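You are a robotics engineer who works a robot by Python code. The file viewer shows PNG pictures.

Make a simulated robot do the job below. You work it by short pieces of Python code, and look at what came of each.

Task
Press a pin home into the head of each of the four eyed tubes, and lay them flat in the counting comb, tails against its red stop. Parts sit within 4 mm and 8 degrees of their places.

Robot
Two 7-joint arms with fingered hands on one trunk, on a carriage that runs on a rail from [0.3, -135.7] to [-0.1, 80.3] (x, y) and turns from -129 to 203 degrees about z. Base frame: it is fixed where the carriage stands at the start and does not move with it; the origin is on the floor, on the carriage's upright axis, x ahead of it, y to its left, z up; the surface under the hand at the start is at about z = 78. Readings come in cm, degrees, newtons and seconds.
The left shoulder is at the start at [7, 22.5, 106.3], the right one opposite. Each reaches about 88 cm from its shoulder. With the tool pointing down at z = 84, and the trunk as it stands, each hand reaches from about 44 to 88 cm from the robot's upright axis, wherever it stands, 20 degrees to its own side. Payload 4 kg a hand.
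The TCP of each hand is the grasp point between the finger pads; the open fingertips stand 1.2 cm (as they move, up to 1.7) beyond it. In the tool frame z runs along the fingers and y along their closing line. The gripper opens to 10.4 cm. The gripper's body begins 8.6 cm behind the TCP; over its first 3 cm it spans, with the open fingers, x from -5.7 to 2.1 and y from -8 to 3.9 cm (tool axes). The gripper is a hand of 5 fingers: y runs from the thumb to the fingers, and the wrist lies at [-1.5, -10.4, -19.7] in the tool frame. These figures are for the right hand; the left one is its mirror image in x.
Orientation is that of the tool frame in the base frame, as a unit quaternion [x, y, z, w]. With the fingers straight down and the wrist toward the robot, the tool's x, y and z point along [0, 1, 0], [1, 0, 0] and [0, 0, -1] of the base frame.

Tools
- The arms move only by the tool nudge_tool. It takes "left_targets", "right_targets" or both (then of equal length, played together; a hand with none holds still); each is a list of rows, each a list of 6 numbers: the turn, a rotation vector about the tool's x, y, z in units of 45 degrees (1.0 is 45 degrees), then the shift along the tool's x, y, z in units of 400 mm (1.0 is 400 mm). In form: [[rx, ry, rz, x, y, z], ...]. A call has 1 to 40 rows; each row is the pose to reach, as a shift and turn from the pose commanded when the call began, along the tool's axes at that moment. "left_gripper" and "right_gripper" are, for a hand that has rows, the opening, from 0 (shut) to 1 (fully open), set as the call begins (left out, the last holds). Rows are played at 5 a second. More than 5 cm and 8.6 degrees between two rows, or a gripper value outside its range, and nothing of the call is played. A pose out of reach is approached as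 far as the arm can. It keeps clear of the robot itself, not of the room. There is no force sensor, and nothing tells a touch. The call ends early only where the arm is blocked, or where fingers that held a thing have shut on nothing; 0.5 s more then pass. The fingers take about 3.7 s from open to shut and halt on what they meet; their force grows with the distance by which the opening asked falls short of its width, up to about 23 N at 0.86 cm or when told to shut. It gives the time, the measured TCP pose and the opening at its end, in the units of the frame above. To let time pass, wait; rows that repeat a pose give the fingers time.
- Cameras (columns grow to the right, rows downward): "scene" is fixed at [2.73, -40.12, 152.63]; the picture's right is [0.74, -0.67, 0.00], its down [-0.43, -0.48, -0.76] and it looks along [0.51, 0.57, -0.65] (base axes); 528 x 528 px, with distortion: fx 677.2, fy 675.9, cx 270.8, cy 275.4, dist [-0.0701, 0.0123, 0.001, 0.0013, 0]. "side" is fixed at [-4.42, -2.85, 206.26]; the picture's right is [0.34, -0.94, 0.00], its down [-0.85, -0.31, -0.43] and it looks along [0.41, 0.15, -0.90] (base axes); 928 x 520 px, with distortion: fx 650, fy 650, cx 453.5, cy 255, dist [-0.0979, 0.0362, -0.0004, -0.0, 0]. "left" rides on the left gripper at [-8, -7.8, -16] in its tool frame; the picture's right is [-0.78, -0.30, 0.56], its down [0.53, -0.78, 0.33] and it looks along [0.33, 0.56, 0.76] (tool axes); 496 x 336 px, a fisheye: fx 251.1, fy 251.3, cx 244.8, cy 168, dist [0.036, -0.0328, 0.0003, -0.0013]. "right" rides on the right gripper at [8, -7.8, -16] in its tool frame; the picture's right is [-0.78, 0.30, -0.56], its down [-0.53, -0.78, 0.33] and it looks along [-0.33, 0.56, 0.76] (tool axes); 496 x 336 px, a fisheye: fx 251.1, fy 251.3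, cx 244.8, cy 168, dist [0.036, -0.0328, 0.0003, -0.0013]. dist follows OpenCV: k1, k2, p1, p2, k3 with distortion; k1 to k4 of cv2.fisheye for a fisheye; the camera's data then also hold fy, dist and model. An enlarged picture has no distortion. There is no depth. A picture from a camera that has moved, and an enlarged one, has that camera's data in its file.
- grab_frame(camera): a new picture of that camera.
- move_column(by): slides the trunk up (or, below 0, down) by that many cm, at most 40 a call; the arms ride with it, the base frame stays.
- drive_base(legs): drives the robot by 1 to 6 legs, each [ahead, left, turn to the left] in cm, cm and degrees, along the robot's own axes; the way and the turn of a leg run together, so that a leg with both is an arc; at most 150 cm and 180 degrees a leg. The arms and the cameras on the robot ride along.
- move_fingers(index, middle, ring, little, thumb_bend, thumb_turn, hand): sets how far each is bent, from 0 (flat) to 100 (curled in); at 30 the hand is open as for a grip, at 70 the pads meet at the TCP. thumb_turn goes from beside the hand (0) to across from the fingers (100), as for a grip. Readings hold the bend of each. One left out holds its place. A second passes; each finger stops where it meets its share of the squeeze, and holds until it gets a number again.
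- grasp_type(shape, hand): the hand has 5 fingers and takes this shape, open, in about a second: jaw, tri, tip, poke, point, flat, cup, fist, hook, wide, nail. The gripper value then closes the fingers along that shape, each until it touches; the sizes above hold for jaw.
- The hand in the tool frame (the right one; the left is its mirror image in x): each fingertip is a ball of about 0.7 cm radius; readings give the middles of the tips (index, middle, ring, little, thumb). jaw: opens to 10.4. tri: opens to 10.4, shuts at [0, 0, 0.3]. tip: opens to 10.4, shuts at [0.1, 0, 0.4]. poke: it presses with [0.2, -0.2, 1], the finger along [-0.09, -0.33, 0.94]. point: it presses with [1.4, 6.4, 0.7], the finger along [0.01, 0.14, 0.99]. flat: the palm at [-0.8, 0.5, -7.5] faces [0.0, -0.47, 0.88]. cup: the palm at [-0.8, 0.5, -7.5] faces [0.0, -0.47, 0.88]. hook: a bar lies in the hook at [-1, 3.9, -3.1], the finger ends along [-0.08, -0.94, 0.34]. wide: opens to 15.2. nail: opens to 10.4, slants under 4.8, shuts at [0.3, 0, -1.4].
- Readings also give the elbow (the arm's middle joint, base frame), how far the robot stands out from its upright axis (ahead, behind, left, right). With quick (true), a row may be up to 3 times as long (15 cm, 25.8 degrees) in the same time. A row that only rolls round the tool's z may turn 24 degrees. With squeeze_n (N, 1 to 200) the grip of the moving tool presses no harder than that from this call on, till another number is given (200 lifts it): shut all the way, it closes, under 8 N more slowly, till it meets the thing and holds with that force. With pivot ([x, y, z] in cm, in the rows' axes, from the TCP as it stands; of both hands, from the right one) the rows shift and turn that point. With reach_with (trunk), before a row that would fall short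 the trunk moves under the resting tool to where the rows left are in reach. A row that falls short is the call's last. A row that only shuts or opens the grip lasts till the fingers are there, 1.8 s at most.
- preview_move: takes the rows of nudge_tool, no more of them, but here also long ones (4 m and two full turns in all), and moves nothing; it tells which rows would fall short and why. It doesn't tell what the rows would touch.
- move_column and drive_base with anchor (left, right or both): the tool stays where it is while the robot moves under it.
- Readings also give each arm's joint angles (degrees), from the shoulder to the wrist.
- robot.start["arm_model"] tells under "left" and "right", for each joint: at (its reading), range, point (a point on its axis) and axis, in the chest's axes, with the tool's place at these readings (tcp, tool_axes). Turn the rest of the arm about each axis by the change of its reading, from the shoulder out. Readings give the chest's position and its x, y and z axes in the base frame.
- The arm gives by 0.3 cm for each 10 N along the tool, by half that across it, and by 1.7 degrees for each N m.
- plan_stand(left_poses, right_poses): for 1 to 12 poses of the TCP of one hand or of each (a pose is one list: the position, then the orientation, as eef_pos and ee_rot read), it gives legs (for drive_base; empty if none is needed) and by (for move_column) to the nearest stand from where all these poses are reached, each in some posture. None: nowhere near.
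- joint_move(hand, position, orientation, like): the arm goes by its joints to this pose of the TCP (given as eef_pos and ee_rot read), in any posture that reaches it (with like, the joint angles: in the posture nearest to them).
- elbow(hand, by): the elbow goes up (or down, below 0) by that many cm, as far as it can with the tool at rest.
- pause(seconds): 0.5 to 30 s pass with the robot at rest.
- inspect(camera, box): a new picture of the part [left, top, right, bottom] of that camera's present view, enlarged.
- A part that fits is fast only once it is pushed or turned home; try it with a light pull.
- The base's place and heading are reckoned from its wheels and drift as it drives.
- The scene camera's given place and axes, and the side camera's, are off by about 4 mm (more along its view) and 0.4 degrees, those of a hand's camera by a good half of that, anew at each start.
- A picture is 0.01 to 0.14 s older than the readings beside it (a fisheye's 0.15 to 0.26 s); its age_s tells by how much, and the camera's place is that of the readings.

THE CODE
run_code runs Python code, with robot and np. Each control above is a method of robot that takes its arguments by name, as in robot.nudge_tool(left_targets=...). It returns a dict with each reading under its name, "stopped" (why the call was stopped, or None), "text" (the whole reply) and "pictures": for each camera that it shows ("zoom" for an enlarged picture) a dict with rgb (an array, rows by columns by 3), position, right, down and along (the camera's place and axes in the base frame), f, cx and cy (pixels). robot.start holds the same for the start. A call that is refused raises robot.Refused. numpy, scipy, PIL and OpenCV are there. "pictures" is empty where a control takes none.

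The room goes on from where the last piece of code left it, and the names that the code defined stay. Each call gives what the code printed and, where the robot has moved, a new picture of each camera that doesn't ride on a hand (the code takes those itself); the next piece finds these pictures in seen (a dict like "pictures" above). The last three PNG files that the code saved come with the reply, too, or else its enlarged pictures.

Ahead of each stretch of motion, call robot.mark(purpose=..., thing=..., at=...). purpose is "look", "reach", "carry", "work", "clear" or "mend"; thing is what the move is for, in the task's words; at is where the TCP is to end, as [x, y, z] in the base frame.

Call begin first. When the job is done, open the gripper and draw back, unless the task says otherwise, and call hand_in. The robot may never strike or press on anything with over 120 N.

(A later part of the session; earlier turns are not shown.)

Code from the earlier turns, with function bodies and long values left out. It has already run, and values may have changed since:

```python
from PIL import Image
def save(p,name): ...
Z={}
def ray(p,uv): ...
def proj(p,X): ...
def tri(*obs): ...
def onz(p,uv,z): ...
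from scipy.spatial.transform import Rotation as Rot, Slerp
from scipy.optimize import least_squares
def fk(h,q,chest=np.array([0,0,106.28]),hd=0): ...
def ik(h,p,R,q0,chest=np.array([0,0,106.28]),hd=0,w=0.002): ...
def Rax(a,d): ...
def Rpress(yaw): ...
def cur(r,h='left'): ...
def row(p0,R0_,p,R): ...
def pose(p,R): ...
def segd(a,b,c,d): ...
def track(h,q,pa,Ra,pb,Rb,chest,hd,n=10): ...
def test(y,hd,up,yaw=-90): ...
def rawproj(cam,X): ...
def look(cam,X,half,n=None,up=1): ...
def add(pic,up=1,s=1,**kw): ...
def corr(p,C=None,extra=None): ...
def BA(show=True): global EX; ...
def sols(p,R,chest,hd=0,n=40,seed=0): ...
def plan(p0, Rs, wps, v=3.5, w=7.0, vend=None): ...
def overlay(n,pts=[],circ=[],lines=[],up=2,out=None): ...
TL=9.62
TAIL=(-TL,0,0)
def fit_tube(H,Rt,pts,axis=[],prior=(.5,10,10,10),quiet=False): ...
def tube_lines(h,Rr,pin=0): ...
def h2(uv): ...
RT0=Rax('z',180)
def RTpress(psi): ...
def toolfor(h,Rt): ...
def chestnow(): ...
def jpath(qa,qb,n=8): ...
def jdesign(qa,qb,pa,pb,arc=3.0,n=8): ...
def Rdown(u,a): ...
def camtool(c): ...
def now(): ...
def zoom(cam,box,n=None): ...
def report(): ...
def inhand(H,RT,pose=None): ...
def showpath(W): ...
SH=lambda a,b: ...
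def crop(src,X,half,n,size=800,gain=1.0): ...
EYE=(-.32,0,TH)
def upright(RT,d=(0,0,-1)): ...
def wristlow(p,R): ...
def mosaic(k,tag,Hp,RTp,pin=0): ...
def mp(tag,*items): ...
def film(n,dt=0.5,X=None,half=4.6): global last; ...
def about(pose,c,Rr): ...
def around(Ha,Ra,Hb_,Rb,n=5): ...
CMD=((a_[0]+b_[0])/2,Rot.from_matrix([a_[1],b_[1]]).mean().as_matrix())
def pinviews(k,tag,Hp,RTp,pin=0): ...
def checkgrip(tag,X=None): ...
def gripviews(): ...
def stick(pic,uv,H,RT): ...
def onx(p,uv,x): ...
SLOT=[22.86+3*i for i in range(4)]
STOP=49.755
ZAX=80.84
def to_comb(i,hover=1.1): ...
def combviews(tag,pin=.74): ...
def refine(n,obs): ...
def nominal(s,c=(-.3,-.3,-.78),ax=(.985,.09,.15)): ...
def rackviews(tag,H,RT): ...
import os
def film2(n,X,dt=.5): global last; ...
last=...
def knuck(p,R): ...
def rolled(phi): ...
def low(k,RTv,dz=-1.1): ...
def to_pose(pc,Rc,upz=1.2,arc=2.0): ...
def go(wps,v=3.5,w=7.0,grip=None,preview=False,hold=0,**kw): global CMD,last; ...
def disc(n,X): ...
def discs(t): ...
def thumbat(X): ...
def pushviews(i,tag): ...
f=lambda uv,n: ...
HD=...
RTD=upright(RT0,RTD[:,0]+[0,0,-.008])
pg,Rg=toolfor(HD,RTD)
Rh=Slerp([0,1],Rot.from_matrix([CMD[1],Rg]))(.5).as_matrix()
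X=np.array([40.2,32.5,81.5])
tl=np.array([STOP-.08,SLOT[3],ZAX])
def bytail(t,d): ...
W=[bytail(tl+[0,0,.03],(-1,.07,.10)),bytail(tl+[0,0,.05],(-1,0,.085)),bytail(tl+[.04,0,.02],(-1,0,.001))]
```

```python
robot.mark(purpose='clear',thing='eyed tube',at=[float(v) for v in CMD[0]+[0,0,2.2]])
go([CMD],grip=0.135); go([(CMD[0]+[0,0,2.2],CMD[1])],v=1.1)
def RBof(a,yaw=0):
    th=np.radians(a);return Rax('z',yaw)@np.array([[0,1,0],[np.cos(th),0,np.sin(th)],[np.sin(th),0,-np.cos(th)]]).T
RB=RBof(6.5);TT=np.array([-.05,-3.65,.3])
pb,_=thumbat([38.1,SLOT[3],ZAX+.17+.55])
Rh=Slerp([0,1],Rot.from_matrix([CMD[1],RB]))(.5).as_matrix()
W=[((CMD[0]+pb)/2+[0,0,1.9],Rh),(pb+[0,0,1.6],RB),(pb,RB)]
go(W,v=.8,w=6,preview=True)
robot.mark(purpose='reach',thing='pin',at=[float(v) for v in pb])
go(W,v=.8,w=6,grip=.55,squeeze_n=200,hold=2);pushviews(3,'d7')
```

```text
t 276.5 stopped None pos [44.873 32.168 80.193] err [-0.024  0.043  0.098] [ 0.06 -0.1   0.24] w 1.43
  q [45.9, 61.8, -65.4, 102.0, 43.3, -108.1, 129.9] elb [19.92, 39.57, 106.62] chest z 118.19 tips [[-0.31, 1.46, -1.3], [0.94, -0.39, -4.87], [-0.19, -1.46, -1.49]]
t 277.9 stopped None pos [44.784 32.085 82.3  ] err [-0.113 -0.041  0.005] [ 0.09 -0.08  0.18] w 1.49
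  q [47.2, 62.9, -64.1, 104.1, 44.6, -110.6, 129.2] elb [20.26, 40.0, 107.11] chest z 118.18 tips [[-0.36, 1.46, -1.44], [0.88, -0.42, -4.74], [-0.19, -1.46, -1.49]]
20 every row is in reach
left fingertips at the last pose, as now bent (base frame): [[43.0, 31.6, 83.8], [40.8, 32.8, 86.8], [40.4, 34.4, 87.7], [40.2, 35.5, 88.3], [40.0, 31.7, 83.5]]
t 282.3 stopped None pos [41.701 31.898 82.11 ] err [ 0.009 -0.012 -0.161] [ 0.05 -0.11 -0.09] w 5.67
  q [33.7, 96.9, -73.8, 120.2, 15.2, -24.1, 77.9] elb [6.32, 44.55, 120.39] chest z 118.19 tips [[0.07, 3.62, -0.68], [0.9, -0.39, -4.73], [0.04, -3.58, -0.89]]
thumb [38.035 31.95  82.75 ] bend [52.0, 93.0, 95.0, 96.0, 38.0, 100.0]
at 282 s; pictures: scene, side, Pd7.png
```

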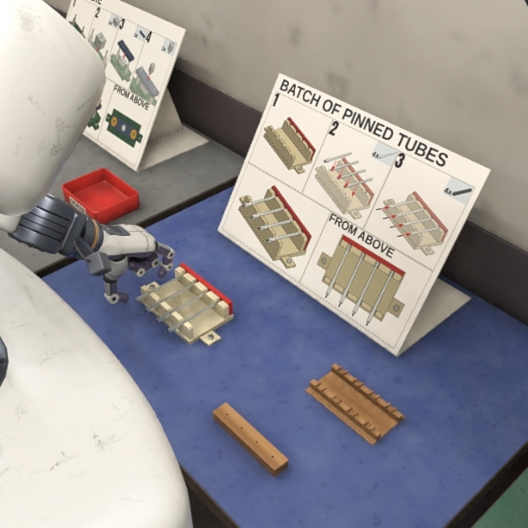

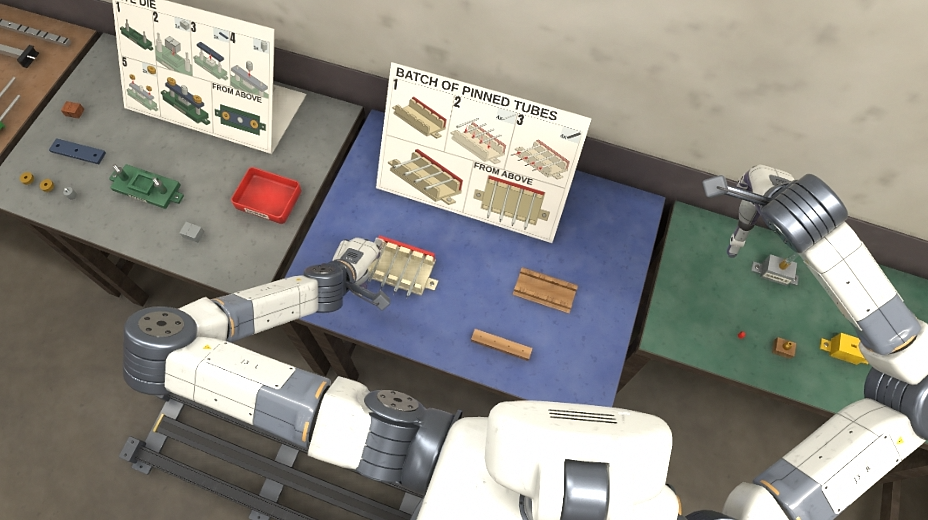

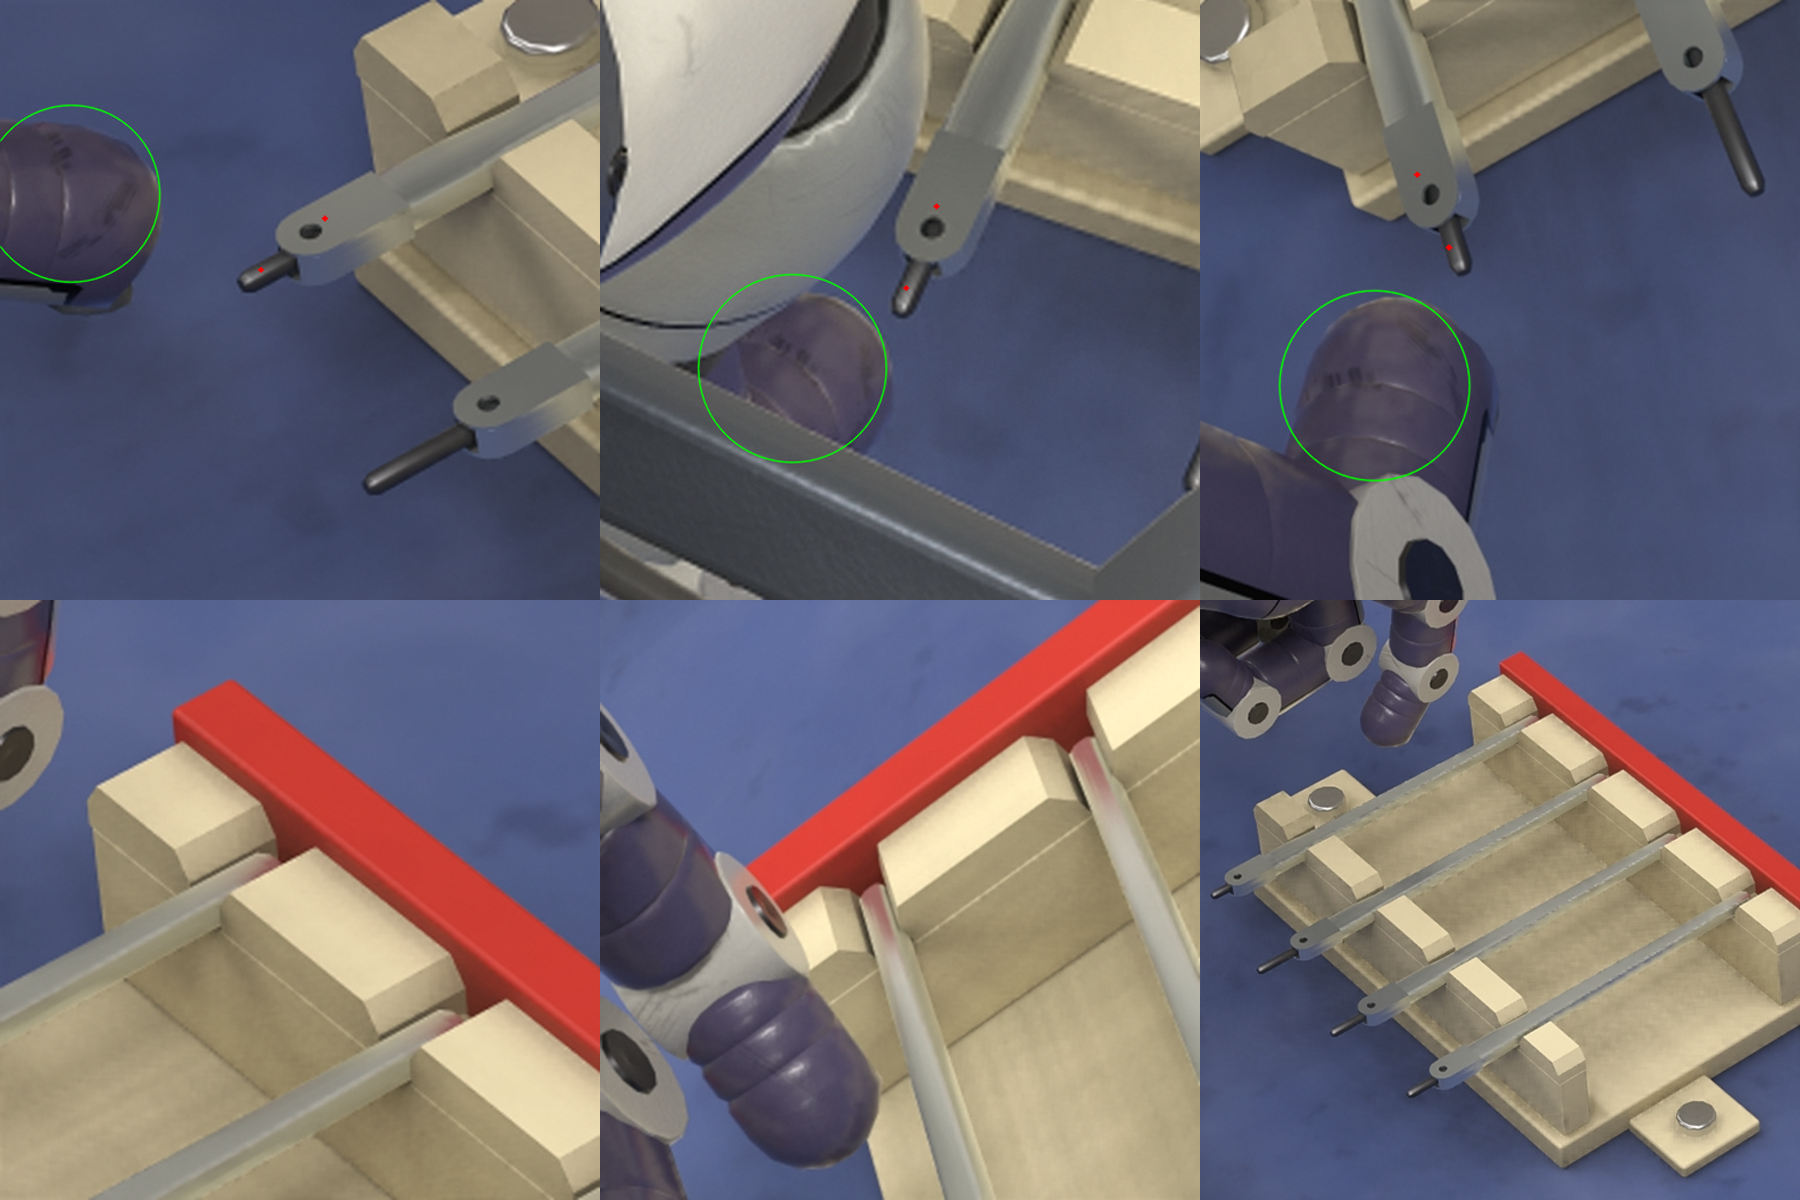

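```python
tips=np.array(last['left_fingertips']);T=CMD[0]+CMD[1]@tips[4];I=CMD[0]+CMD[1]@tips[0];print(T,I)
ims=[]
for nm,X in(('t',T),('i',I)):
    for cam in('scene','side','left'):
        look(cam,X,2.5,'tmpD');ims.append(crop('tmpD',X,1.6,nm+cam,600,1.5)['rgb']);os.remove(nm+cam+'.png')
os.remove('tmpD.png')
Image.fromarray(np.vstack([np.hstack(ims[:3]),np.hstack(ims[3:])])).save('tips.png')
```

```text
[38.035 31.95  82.75 ] [45.212 31.98  83.357]
at 282 s; pictures: tips.png
```

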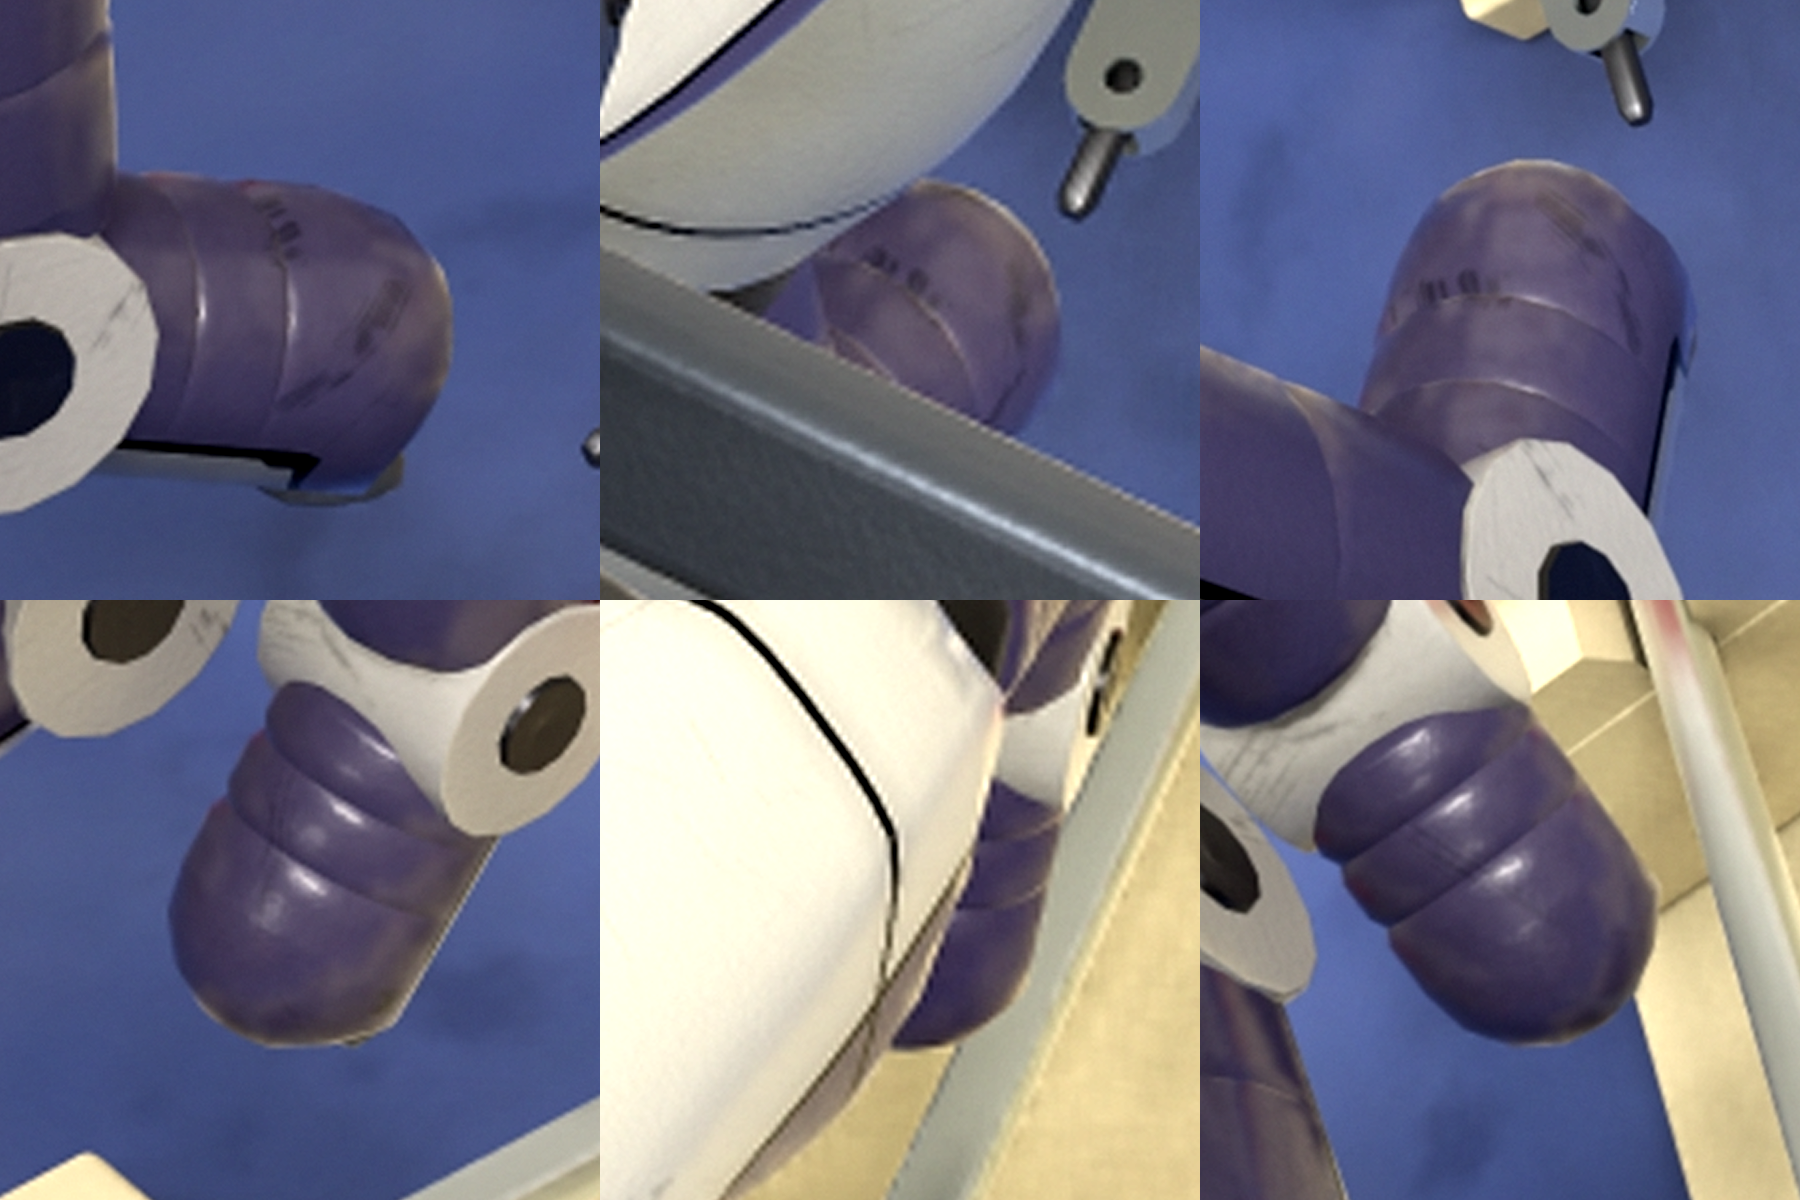

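```python
SIL={'tscene':[(330,192),(400,220),(445,272),(453,330),(440,395),(405,455)],'tside':[(925,179),(985,193),(1035,237),(1060,305),(1053,375),(1025,425),(790,285)],'tleft':[(1390,300),(1420,215),(1475,172),(1545,160),(1610,185),(1670,245)],
'iscene':[(168,915),(185,840),(190,985),(240,1033),(300,1047)],'iside':[(895,1049),(960,1040),(1010,1005),(1035,955)],'ileft':[(1392,935),(1440,1005),(1500,1040),(1555,1045),(1610,1020),(1650,955)]}
eD,r=tri((corr(Z['Sd7']),f((311,232),'Sd7')),(corr(Z['Dd7']),f((932,228),'Dd7')));tD,r2=tri((corr(Z['Sd7']),f((243,286),'Sd7')),(corr(Z['Dd7']),f((900,314),'Dd7')));print(eD,tD,r,r2)
print('left cam offset px',proj(corr(Z['tleft']),tD)-[438,121])
def ball(nm,X0,r0,cams):
    def res(x):
        o=[]
        for cam in cams:
            c=corr(Z[nm+cam])
            if cam=='left':
                a,d=ray(corr(Z['tleft']),(438,121));e=(tD-a)-d*((tD-a)@d);c['position']=c['position']+e
            for uv in SIL[nm+cam]:
                a,d=ray(c,(uv[0]%600,uv[1]%600));o.append(np.linalg.norm(np.cross(x[:3]-a,d))-x[3])
        return np.r_[o,.5*(x[3]-r0)]
    s=least_squares(res,np.r_[X0,r0]);print(nm,cams,s.x,'off',s.x[:3]-X0,s.fun.std().round(3));return s.x
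for cams in(('scene','side'),('scene','side','left')): tb=ball('t',T,.78,cams);ib=ball('i',I,.68,cams)
```

```text
[40.265 31.823 81.005] [39.492 31.821 80.806] [0.006, 0.006] [0.004, 0.004]
left cam offset px [-1.534 -5.543]
t ('scene', 'side') [38.004 31.831 82.596  0.758] off [-0.03  -0.119 -0.155] 0.019
i ('scene', 'side') [45.127 31.883 83.37   0.698] off [-0.085 -0.097  0.014] 0.01
t ('scene', 'side', 'left') [37.996 31.833 82.603  0.766] off [-0.038 -0.117 -0.148] 0.019
i ('scene', 'side', 'left') [45.137 31.901 83.306  0.695] off [-0.075 -0.079 -0.05 ] 0.025
at 282 s; pictures: none, as the robot has not moved
```

```python
def play(path,**kw):
    global CMD,last
    rows=[[float(x) for x in row(*CMD,p,R)] for p,R in path]
    last=robot.nudge_tool(left_targets=rows,**kw);CMD=path[-1];report()
TT=CMD[1].T@(np.array([38.0,31.835,82.63])-CMD[0]);TI=CMD[1].T@(np.array([45.13,31.89,83.31])-CMD[0])
RB=RBof(7.4);ZT=80.99
print('index',thumbat([39,SLOT[3],ZT])[0]+RB@TI)
def presspath(i,xtip,over=.8,y=None):
    y=SLOT[i]-.02 if y is None else y
    x0=xtip-.77-.35;x1=38.97+over
    n=int(np.ceil((x1-x0)/.3))
    return [thumbat([x,y,ZT]) for x in np.linspace(x0,x1,n+1)]+[thumbat([x1,y,ZT])]*2+[thumbat([x1-.45,y,ZT+.08]),thumbat([38.9,y,ZT+.33]),thumbat([38.3,y-.1,ZT+.7]),thumbat([37.8,y-.3,ZT+.9])]
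pp_=presspath(3,39.49)
path=plan(*CMD,[pp_[0]],.55,2)+pp_[1:];print(len(path))
robot.mark(purpose='work',thing='pin',at=[float(v) for v in thumbat([39.77,SLOT[3],ZT])[0]])
play(path);pushviews(3,'d8')
```

```text
index [46.118 31.915 81.782]
16
t 285.9 stopped None pos [41.602 31.491 81.504] err [ 0.104 -0.124 -0.086] [ 0.09 -0.14 -0.01] w 5.67
  q [33.9, 96.3, -75.6, 120.3, 9.1, -24.4, 83.2] elb [6.39, 44.49, 119.94] chest z 118.18 tips [[0.07, 3.62, -0.68], [0.9, -0.39, -4.73], [0.04, -3.58, -0.89]]
thumb [37.833 31.655 82.011] bend [52.0, 93.0, 95.0, 96.0, 38.0, 100.0]
at 286 s; pictures: scene, side, Pd8.png
```

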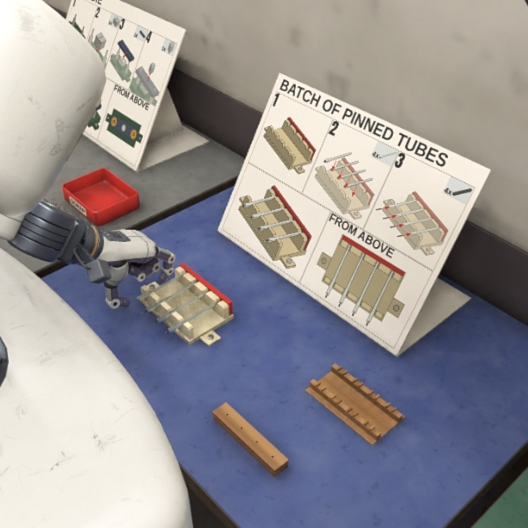

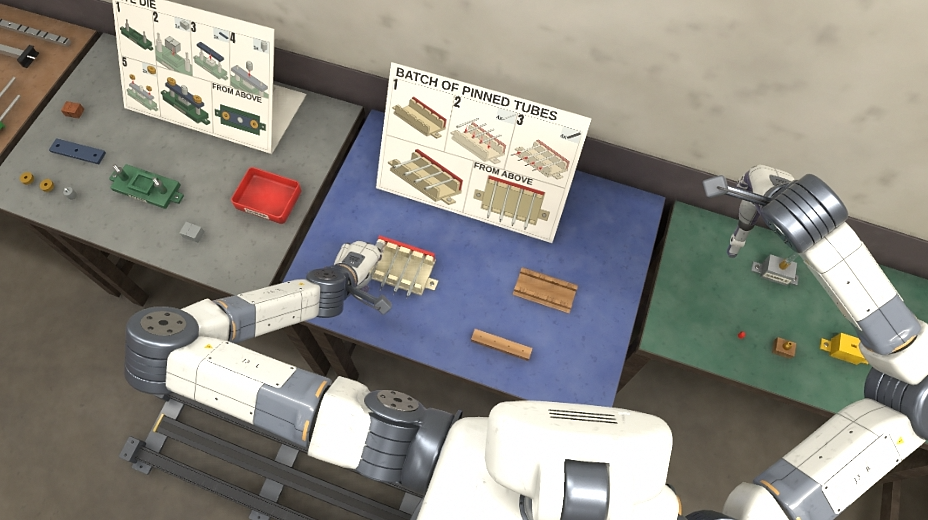

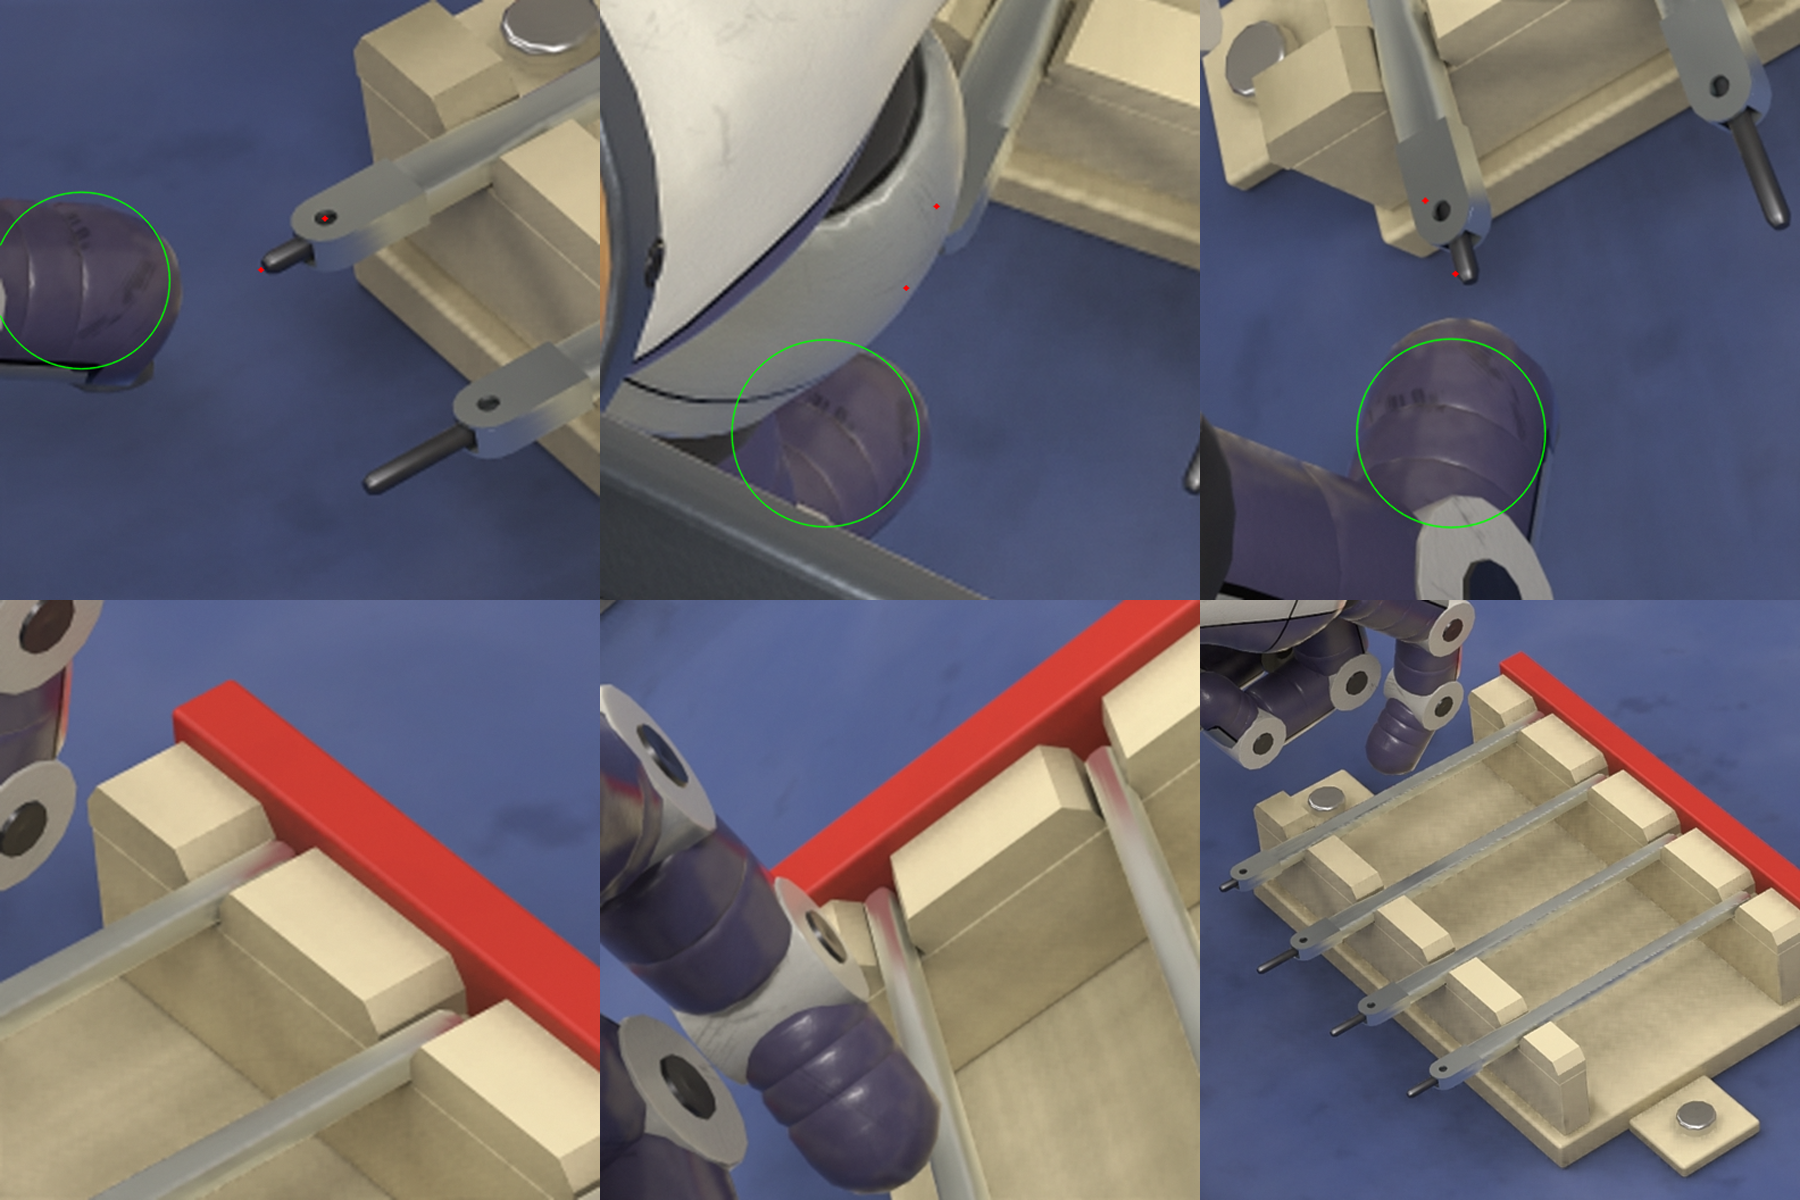

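```python
def press(i,xtip,over=.8):
    pp_=presspath(i,xtip,over)
    p0=pp_[0][0];mid=np.array([min(CMD[0][0],p0[0])-.1,p0[1]+.25,p0[2]+.55])
    path=plan(*CMD,[(mid,RB),pp_[0]],.8,2)+pp_[1:]
    robot.mark(purpose='work',thing='pin',at=[float(v) for v in thumbat([38.97+over,SLOT[i],ZT])[0]])
    play(path)
press(2,38.83,.9);pushviews(2,'c1')
```

```text
t 290.3 stopped None pos [41.461 28.43  81.522] err [-0.037 -0.185 -0.068] [ 0.13  0.02 -0.08] w 5.67
  q [33.8, 93.8, -75.0, 124.0, 8.7, -30.4, 83.4] elb [7.39, 44.39, 118.78] chest z 118.18 tips [[0.07, 3.62, -0.68], [0.9, -0.39, -4.73], [-0.11, -3.7, -0.81]]
thumb [37.724 28.505 81.916] bend [52.0, 93.0, 95.0, 96.0, 38.0, 100.0]
at 290 s; pictures: scene, side, Pc1.png
```

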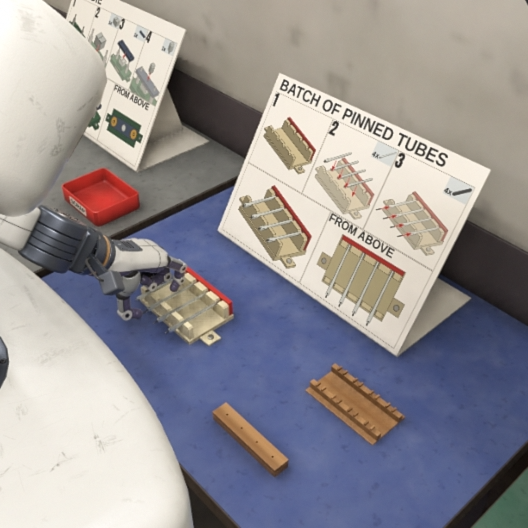

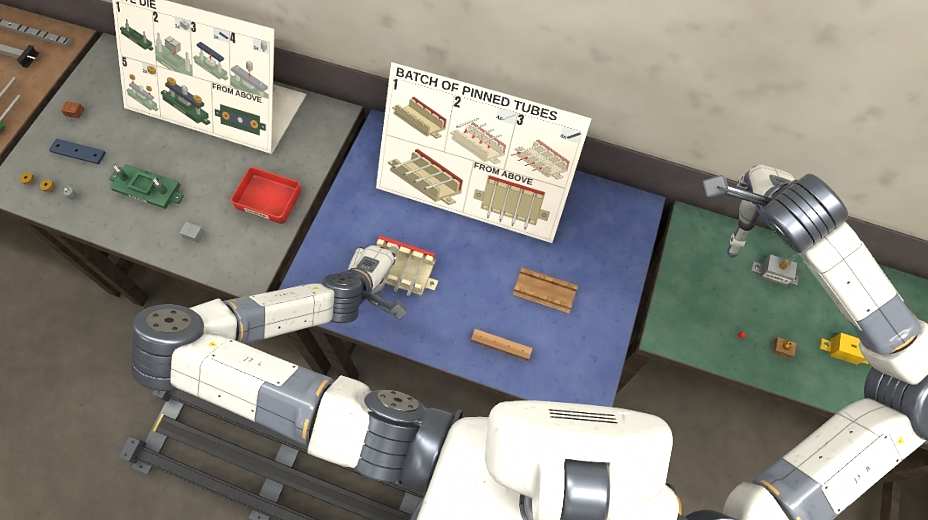

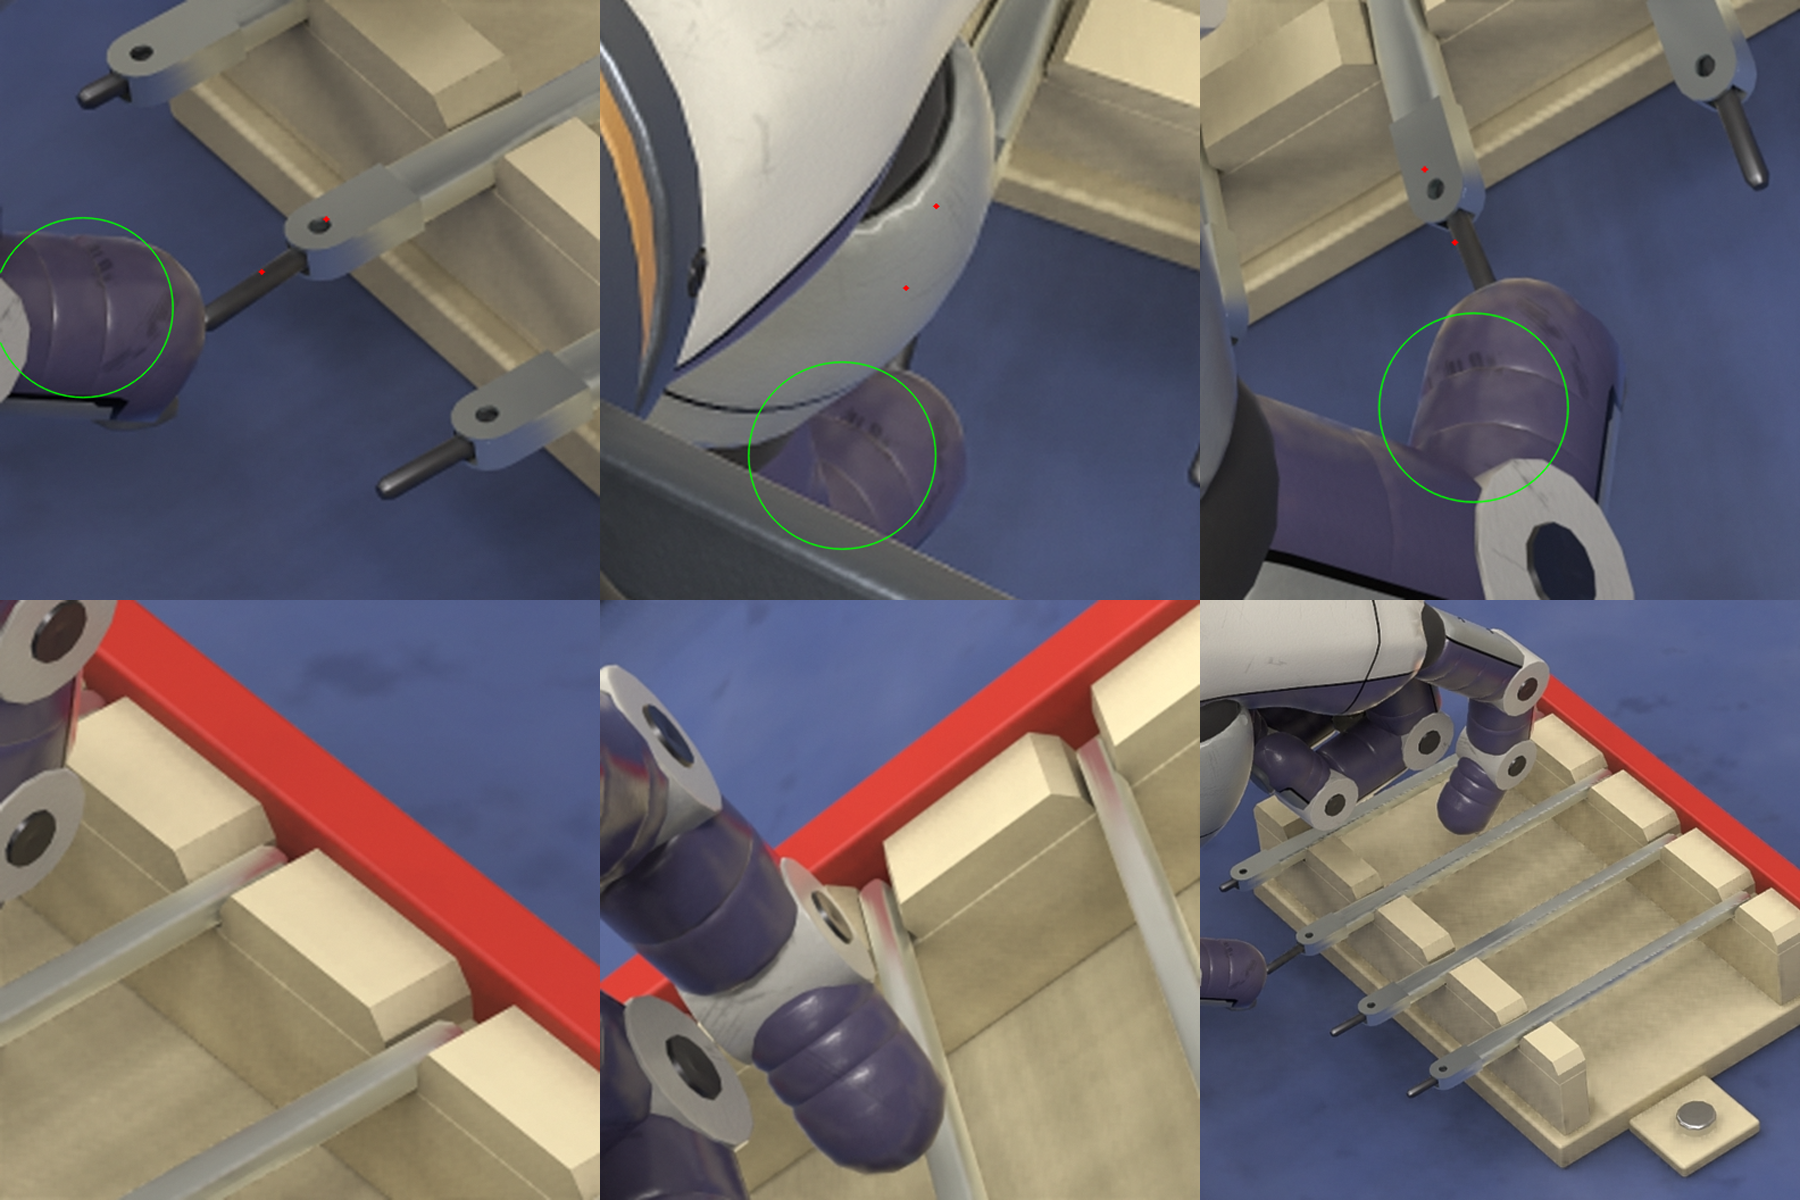

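```python
def headviews(i,tag,x=39.7,half=1.3):
    X=np.array([x,SLOT[i],ZAX]);ims=[]
    for cam in('scene','side','left'):
        look(cam,X,2.2,'tmpD');ims.append(crop('tmpD',X,half,tag+cam,600,1.5)['rgb']);os.remove(tag+cam+'.png')
    os.remove('tmpD.png');Image.fromarray(np.hstack(ims)).save('H'+tag+'.png')
headviews(2,'c1')
tips=np.array(last['left_fingertips']);T=CMD[0]+CMD[1]@TT;I=CMD[0]+CMD[1]@TI;print(T,I)
def tipviews():
    ims=[]
    for nm,X in(('t',CMD[0]+CMD[1]@TT),('i',CMD[0]+CMD[1]@TI)):
        for cam in('scene','side','left'):
            look(cam,X,2.5,'tmpD');ims.append(crop('tmpD',X,1.6,nm+cam,600,1.5)['rgb']);os.remove(nm+cam+'.png')
    os.remove('tmpD.png')
    Image.fromarray(np.vstack([np.hstack(ims[:3]),np.hstack(ims[3:])])).save('tips.png')
tipviews()
```

```text
[37.8  28.54 81.89] [44.918 28.595 82.682]
at 290 s; pictures: Hc1.png, tips.png
```

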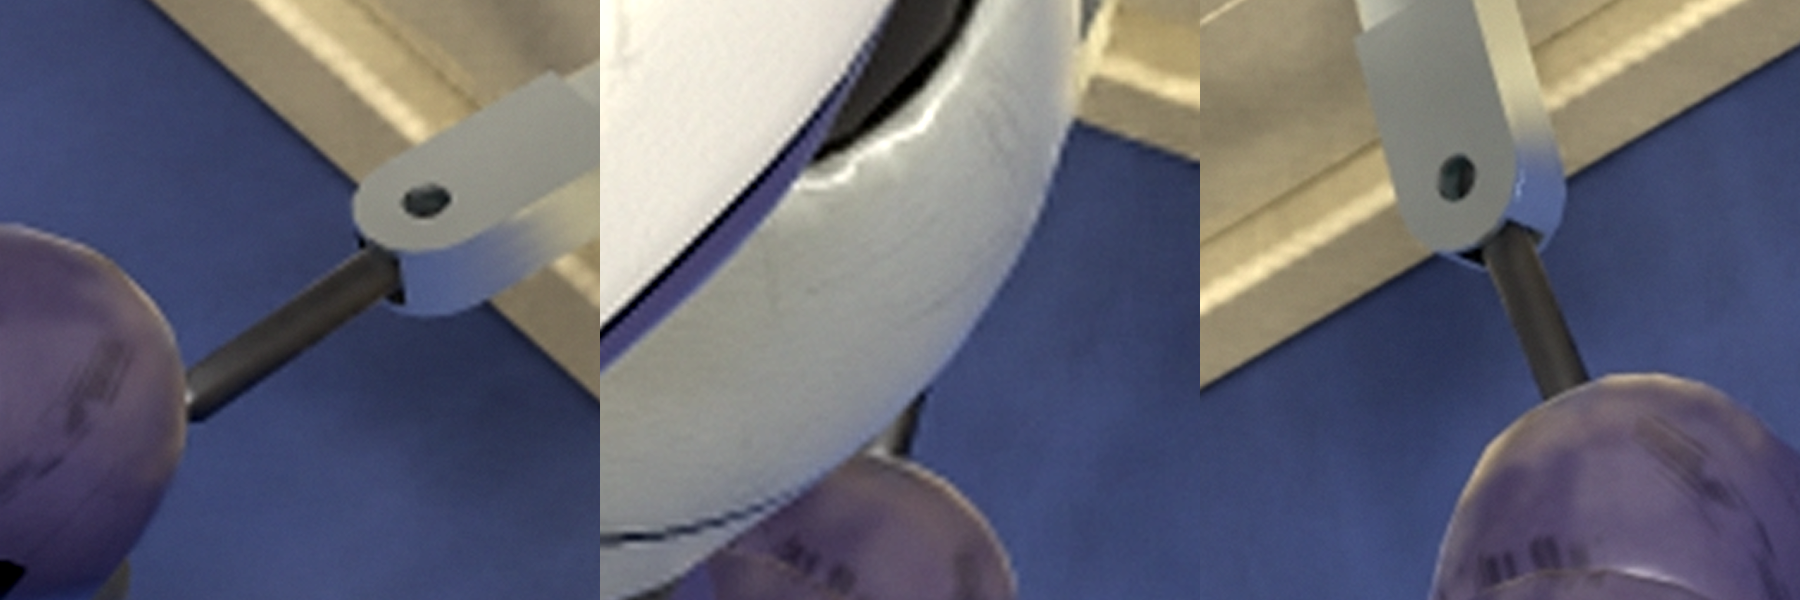

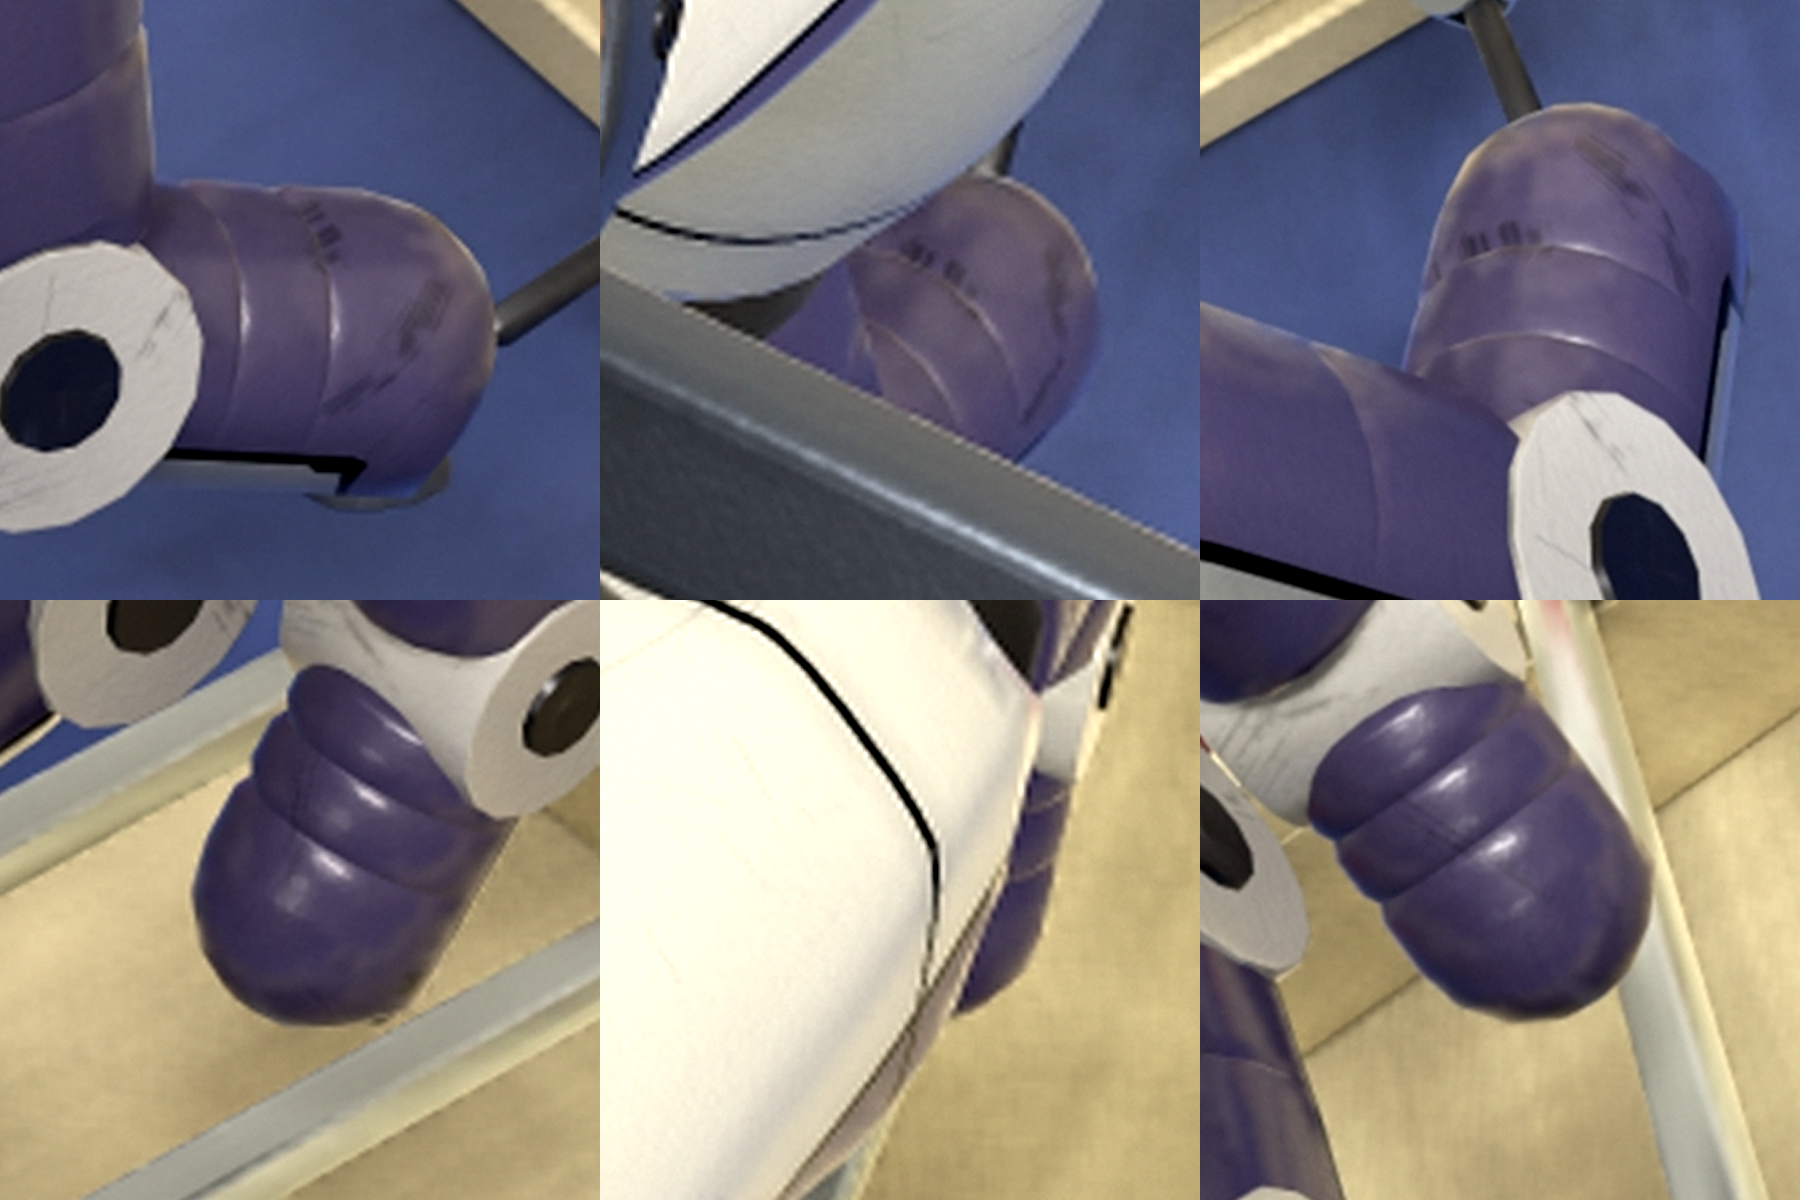

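```python
def onz(c,uv,z): a,d=ray(c,uv);return a+d*(z-a[2])/d[2]
def shiftcam(c,uv,X):
    a,d=ray(c,uv);c=dict(c);c['position']=c['position']+(X-a)-d*((X-a)@d);return c
cs,cd,cl=[corr(Z['c1'+k]) for k in('scene','side','left')]
eC=onz(cs,(426,200),81.03);cl=shiftcam(cl,(256,178),eC);print('eye',eC)
def pinfit(obs,xm):
    def res(x):
        p0=np.array([xm,x[0],x[1]]);u=np.array([-1,x[2],x[3]]);o=[]
        for c,uv in obs:
            a,d=ray(c,uv);n=np.cross(u,d);o.append((p0-a)@n/np.linalg.norm(n))
        return o
    s=least_squares(res,[eC[1],ZAX,0,0]);print('at mouth y,z',s.x[:2],'slope y,z',s.x[2:],s.fun.round(3));return s.x
x=pinfit([(cs,(385,268)),(cs,(195,402)),(cd,(296,447)),(cl,(308,245)),(cl,(366,385))],eC[0]-.32)
u=np.array([-1,x[2],x[3]]);u/=np.linalg.norm(u);ss=np.linspace(0,1.5,301);d=np.linalg.norm(proj(cs,np.array([eC[0]-.32,x[0],x[1]])+ss[:,None]*u)-[178,413],axis=1);print('stick',ss[d.argmin()],np.array([eC[0]-.32,x[0],x[1]])+ss[d.argmin()]*u)
SIL.update({'tscene':[(370,193),(440,222),(487,275),(497,335),(483,400),(448,460)],'tside':[(975,175),(1025,186),(1075,230),(1100,300),(1090,370),(1055,425),(830,275)],'iscene':[(191,892),(207,818),(212,962),(262,1011),(325,1025)],'iside':[(955,1017),(1010,985),(1038,930)]})
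tb=ball('t',T,.76,('scene','side'));ib=ball('i',I,.695,('scene','side'))
```

```text
eye [40.367 28.848 81.03 ]
at mouth y,z [28.803 80.822] slope y,z [-0.192  0.065] [-0.    -0.005 -0.007 -0.005  0.017]
stick 1.19 [38.88  28.579 80.897]
t ('scene', 'side') [37.898 28.238 81.735  0.762] off [ 0.098 -0.302 -0.155] 0.025
i ('scene', 'side') [44.981 28.508 82.757  0.693] off [ 0.063 -0.087  0.075] 0.016
at 290 s; pictures: none, as the robot has not moved
```

```python
TT=CMD[1].T@(np.array([37.88,28.24,81.76])-CMD[0])
a=thumbat([37.75,28.40,81.35]);b=thumbat([37.85,28.46,80.90])
robot.mark(purpose='mend',thing='pin',at=[float(v) for v in b[0]])
go([a,b],v=.35,hold=1);headviews(2,'c2',39.5);tipviews()
```

```text
t 291.7 stopped None pos [41.448 28.772 80.749] err [-0.019 -0.063  0.02 ] [ 0.09 -0.05 -0.06] w 5.71
  q [33.4, 93.2, -75.6, 122.8, 6.7, -29.8, 84.9] elb [7.52, 44.5, 118.5] chest z 118.19 tips [[0.07, 3.62, -0.68], [0.9, -0.39, -4.73], [0.03, -3.67, -0.9]]
at 292 s; pictures: scene, side, Hc2.png, tips.png
```

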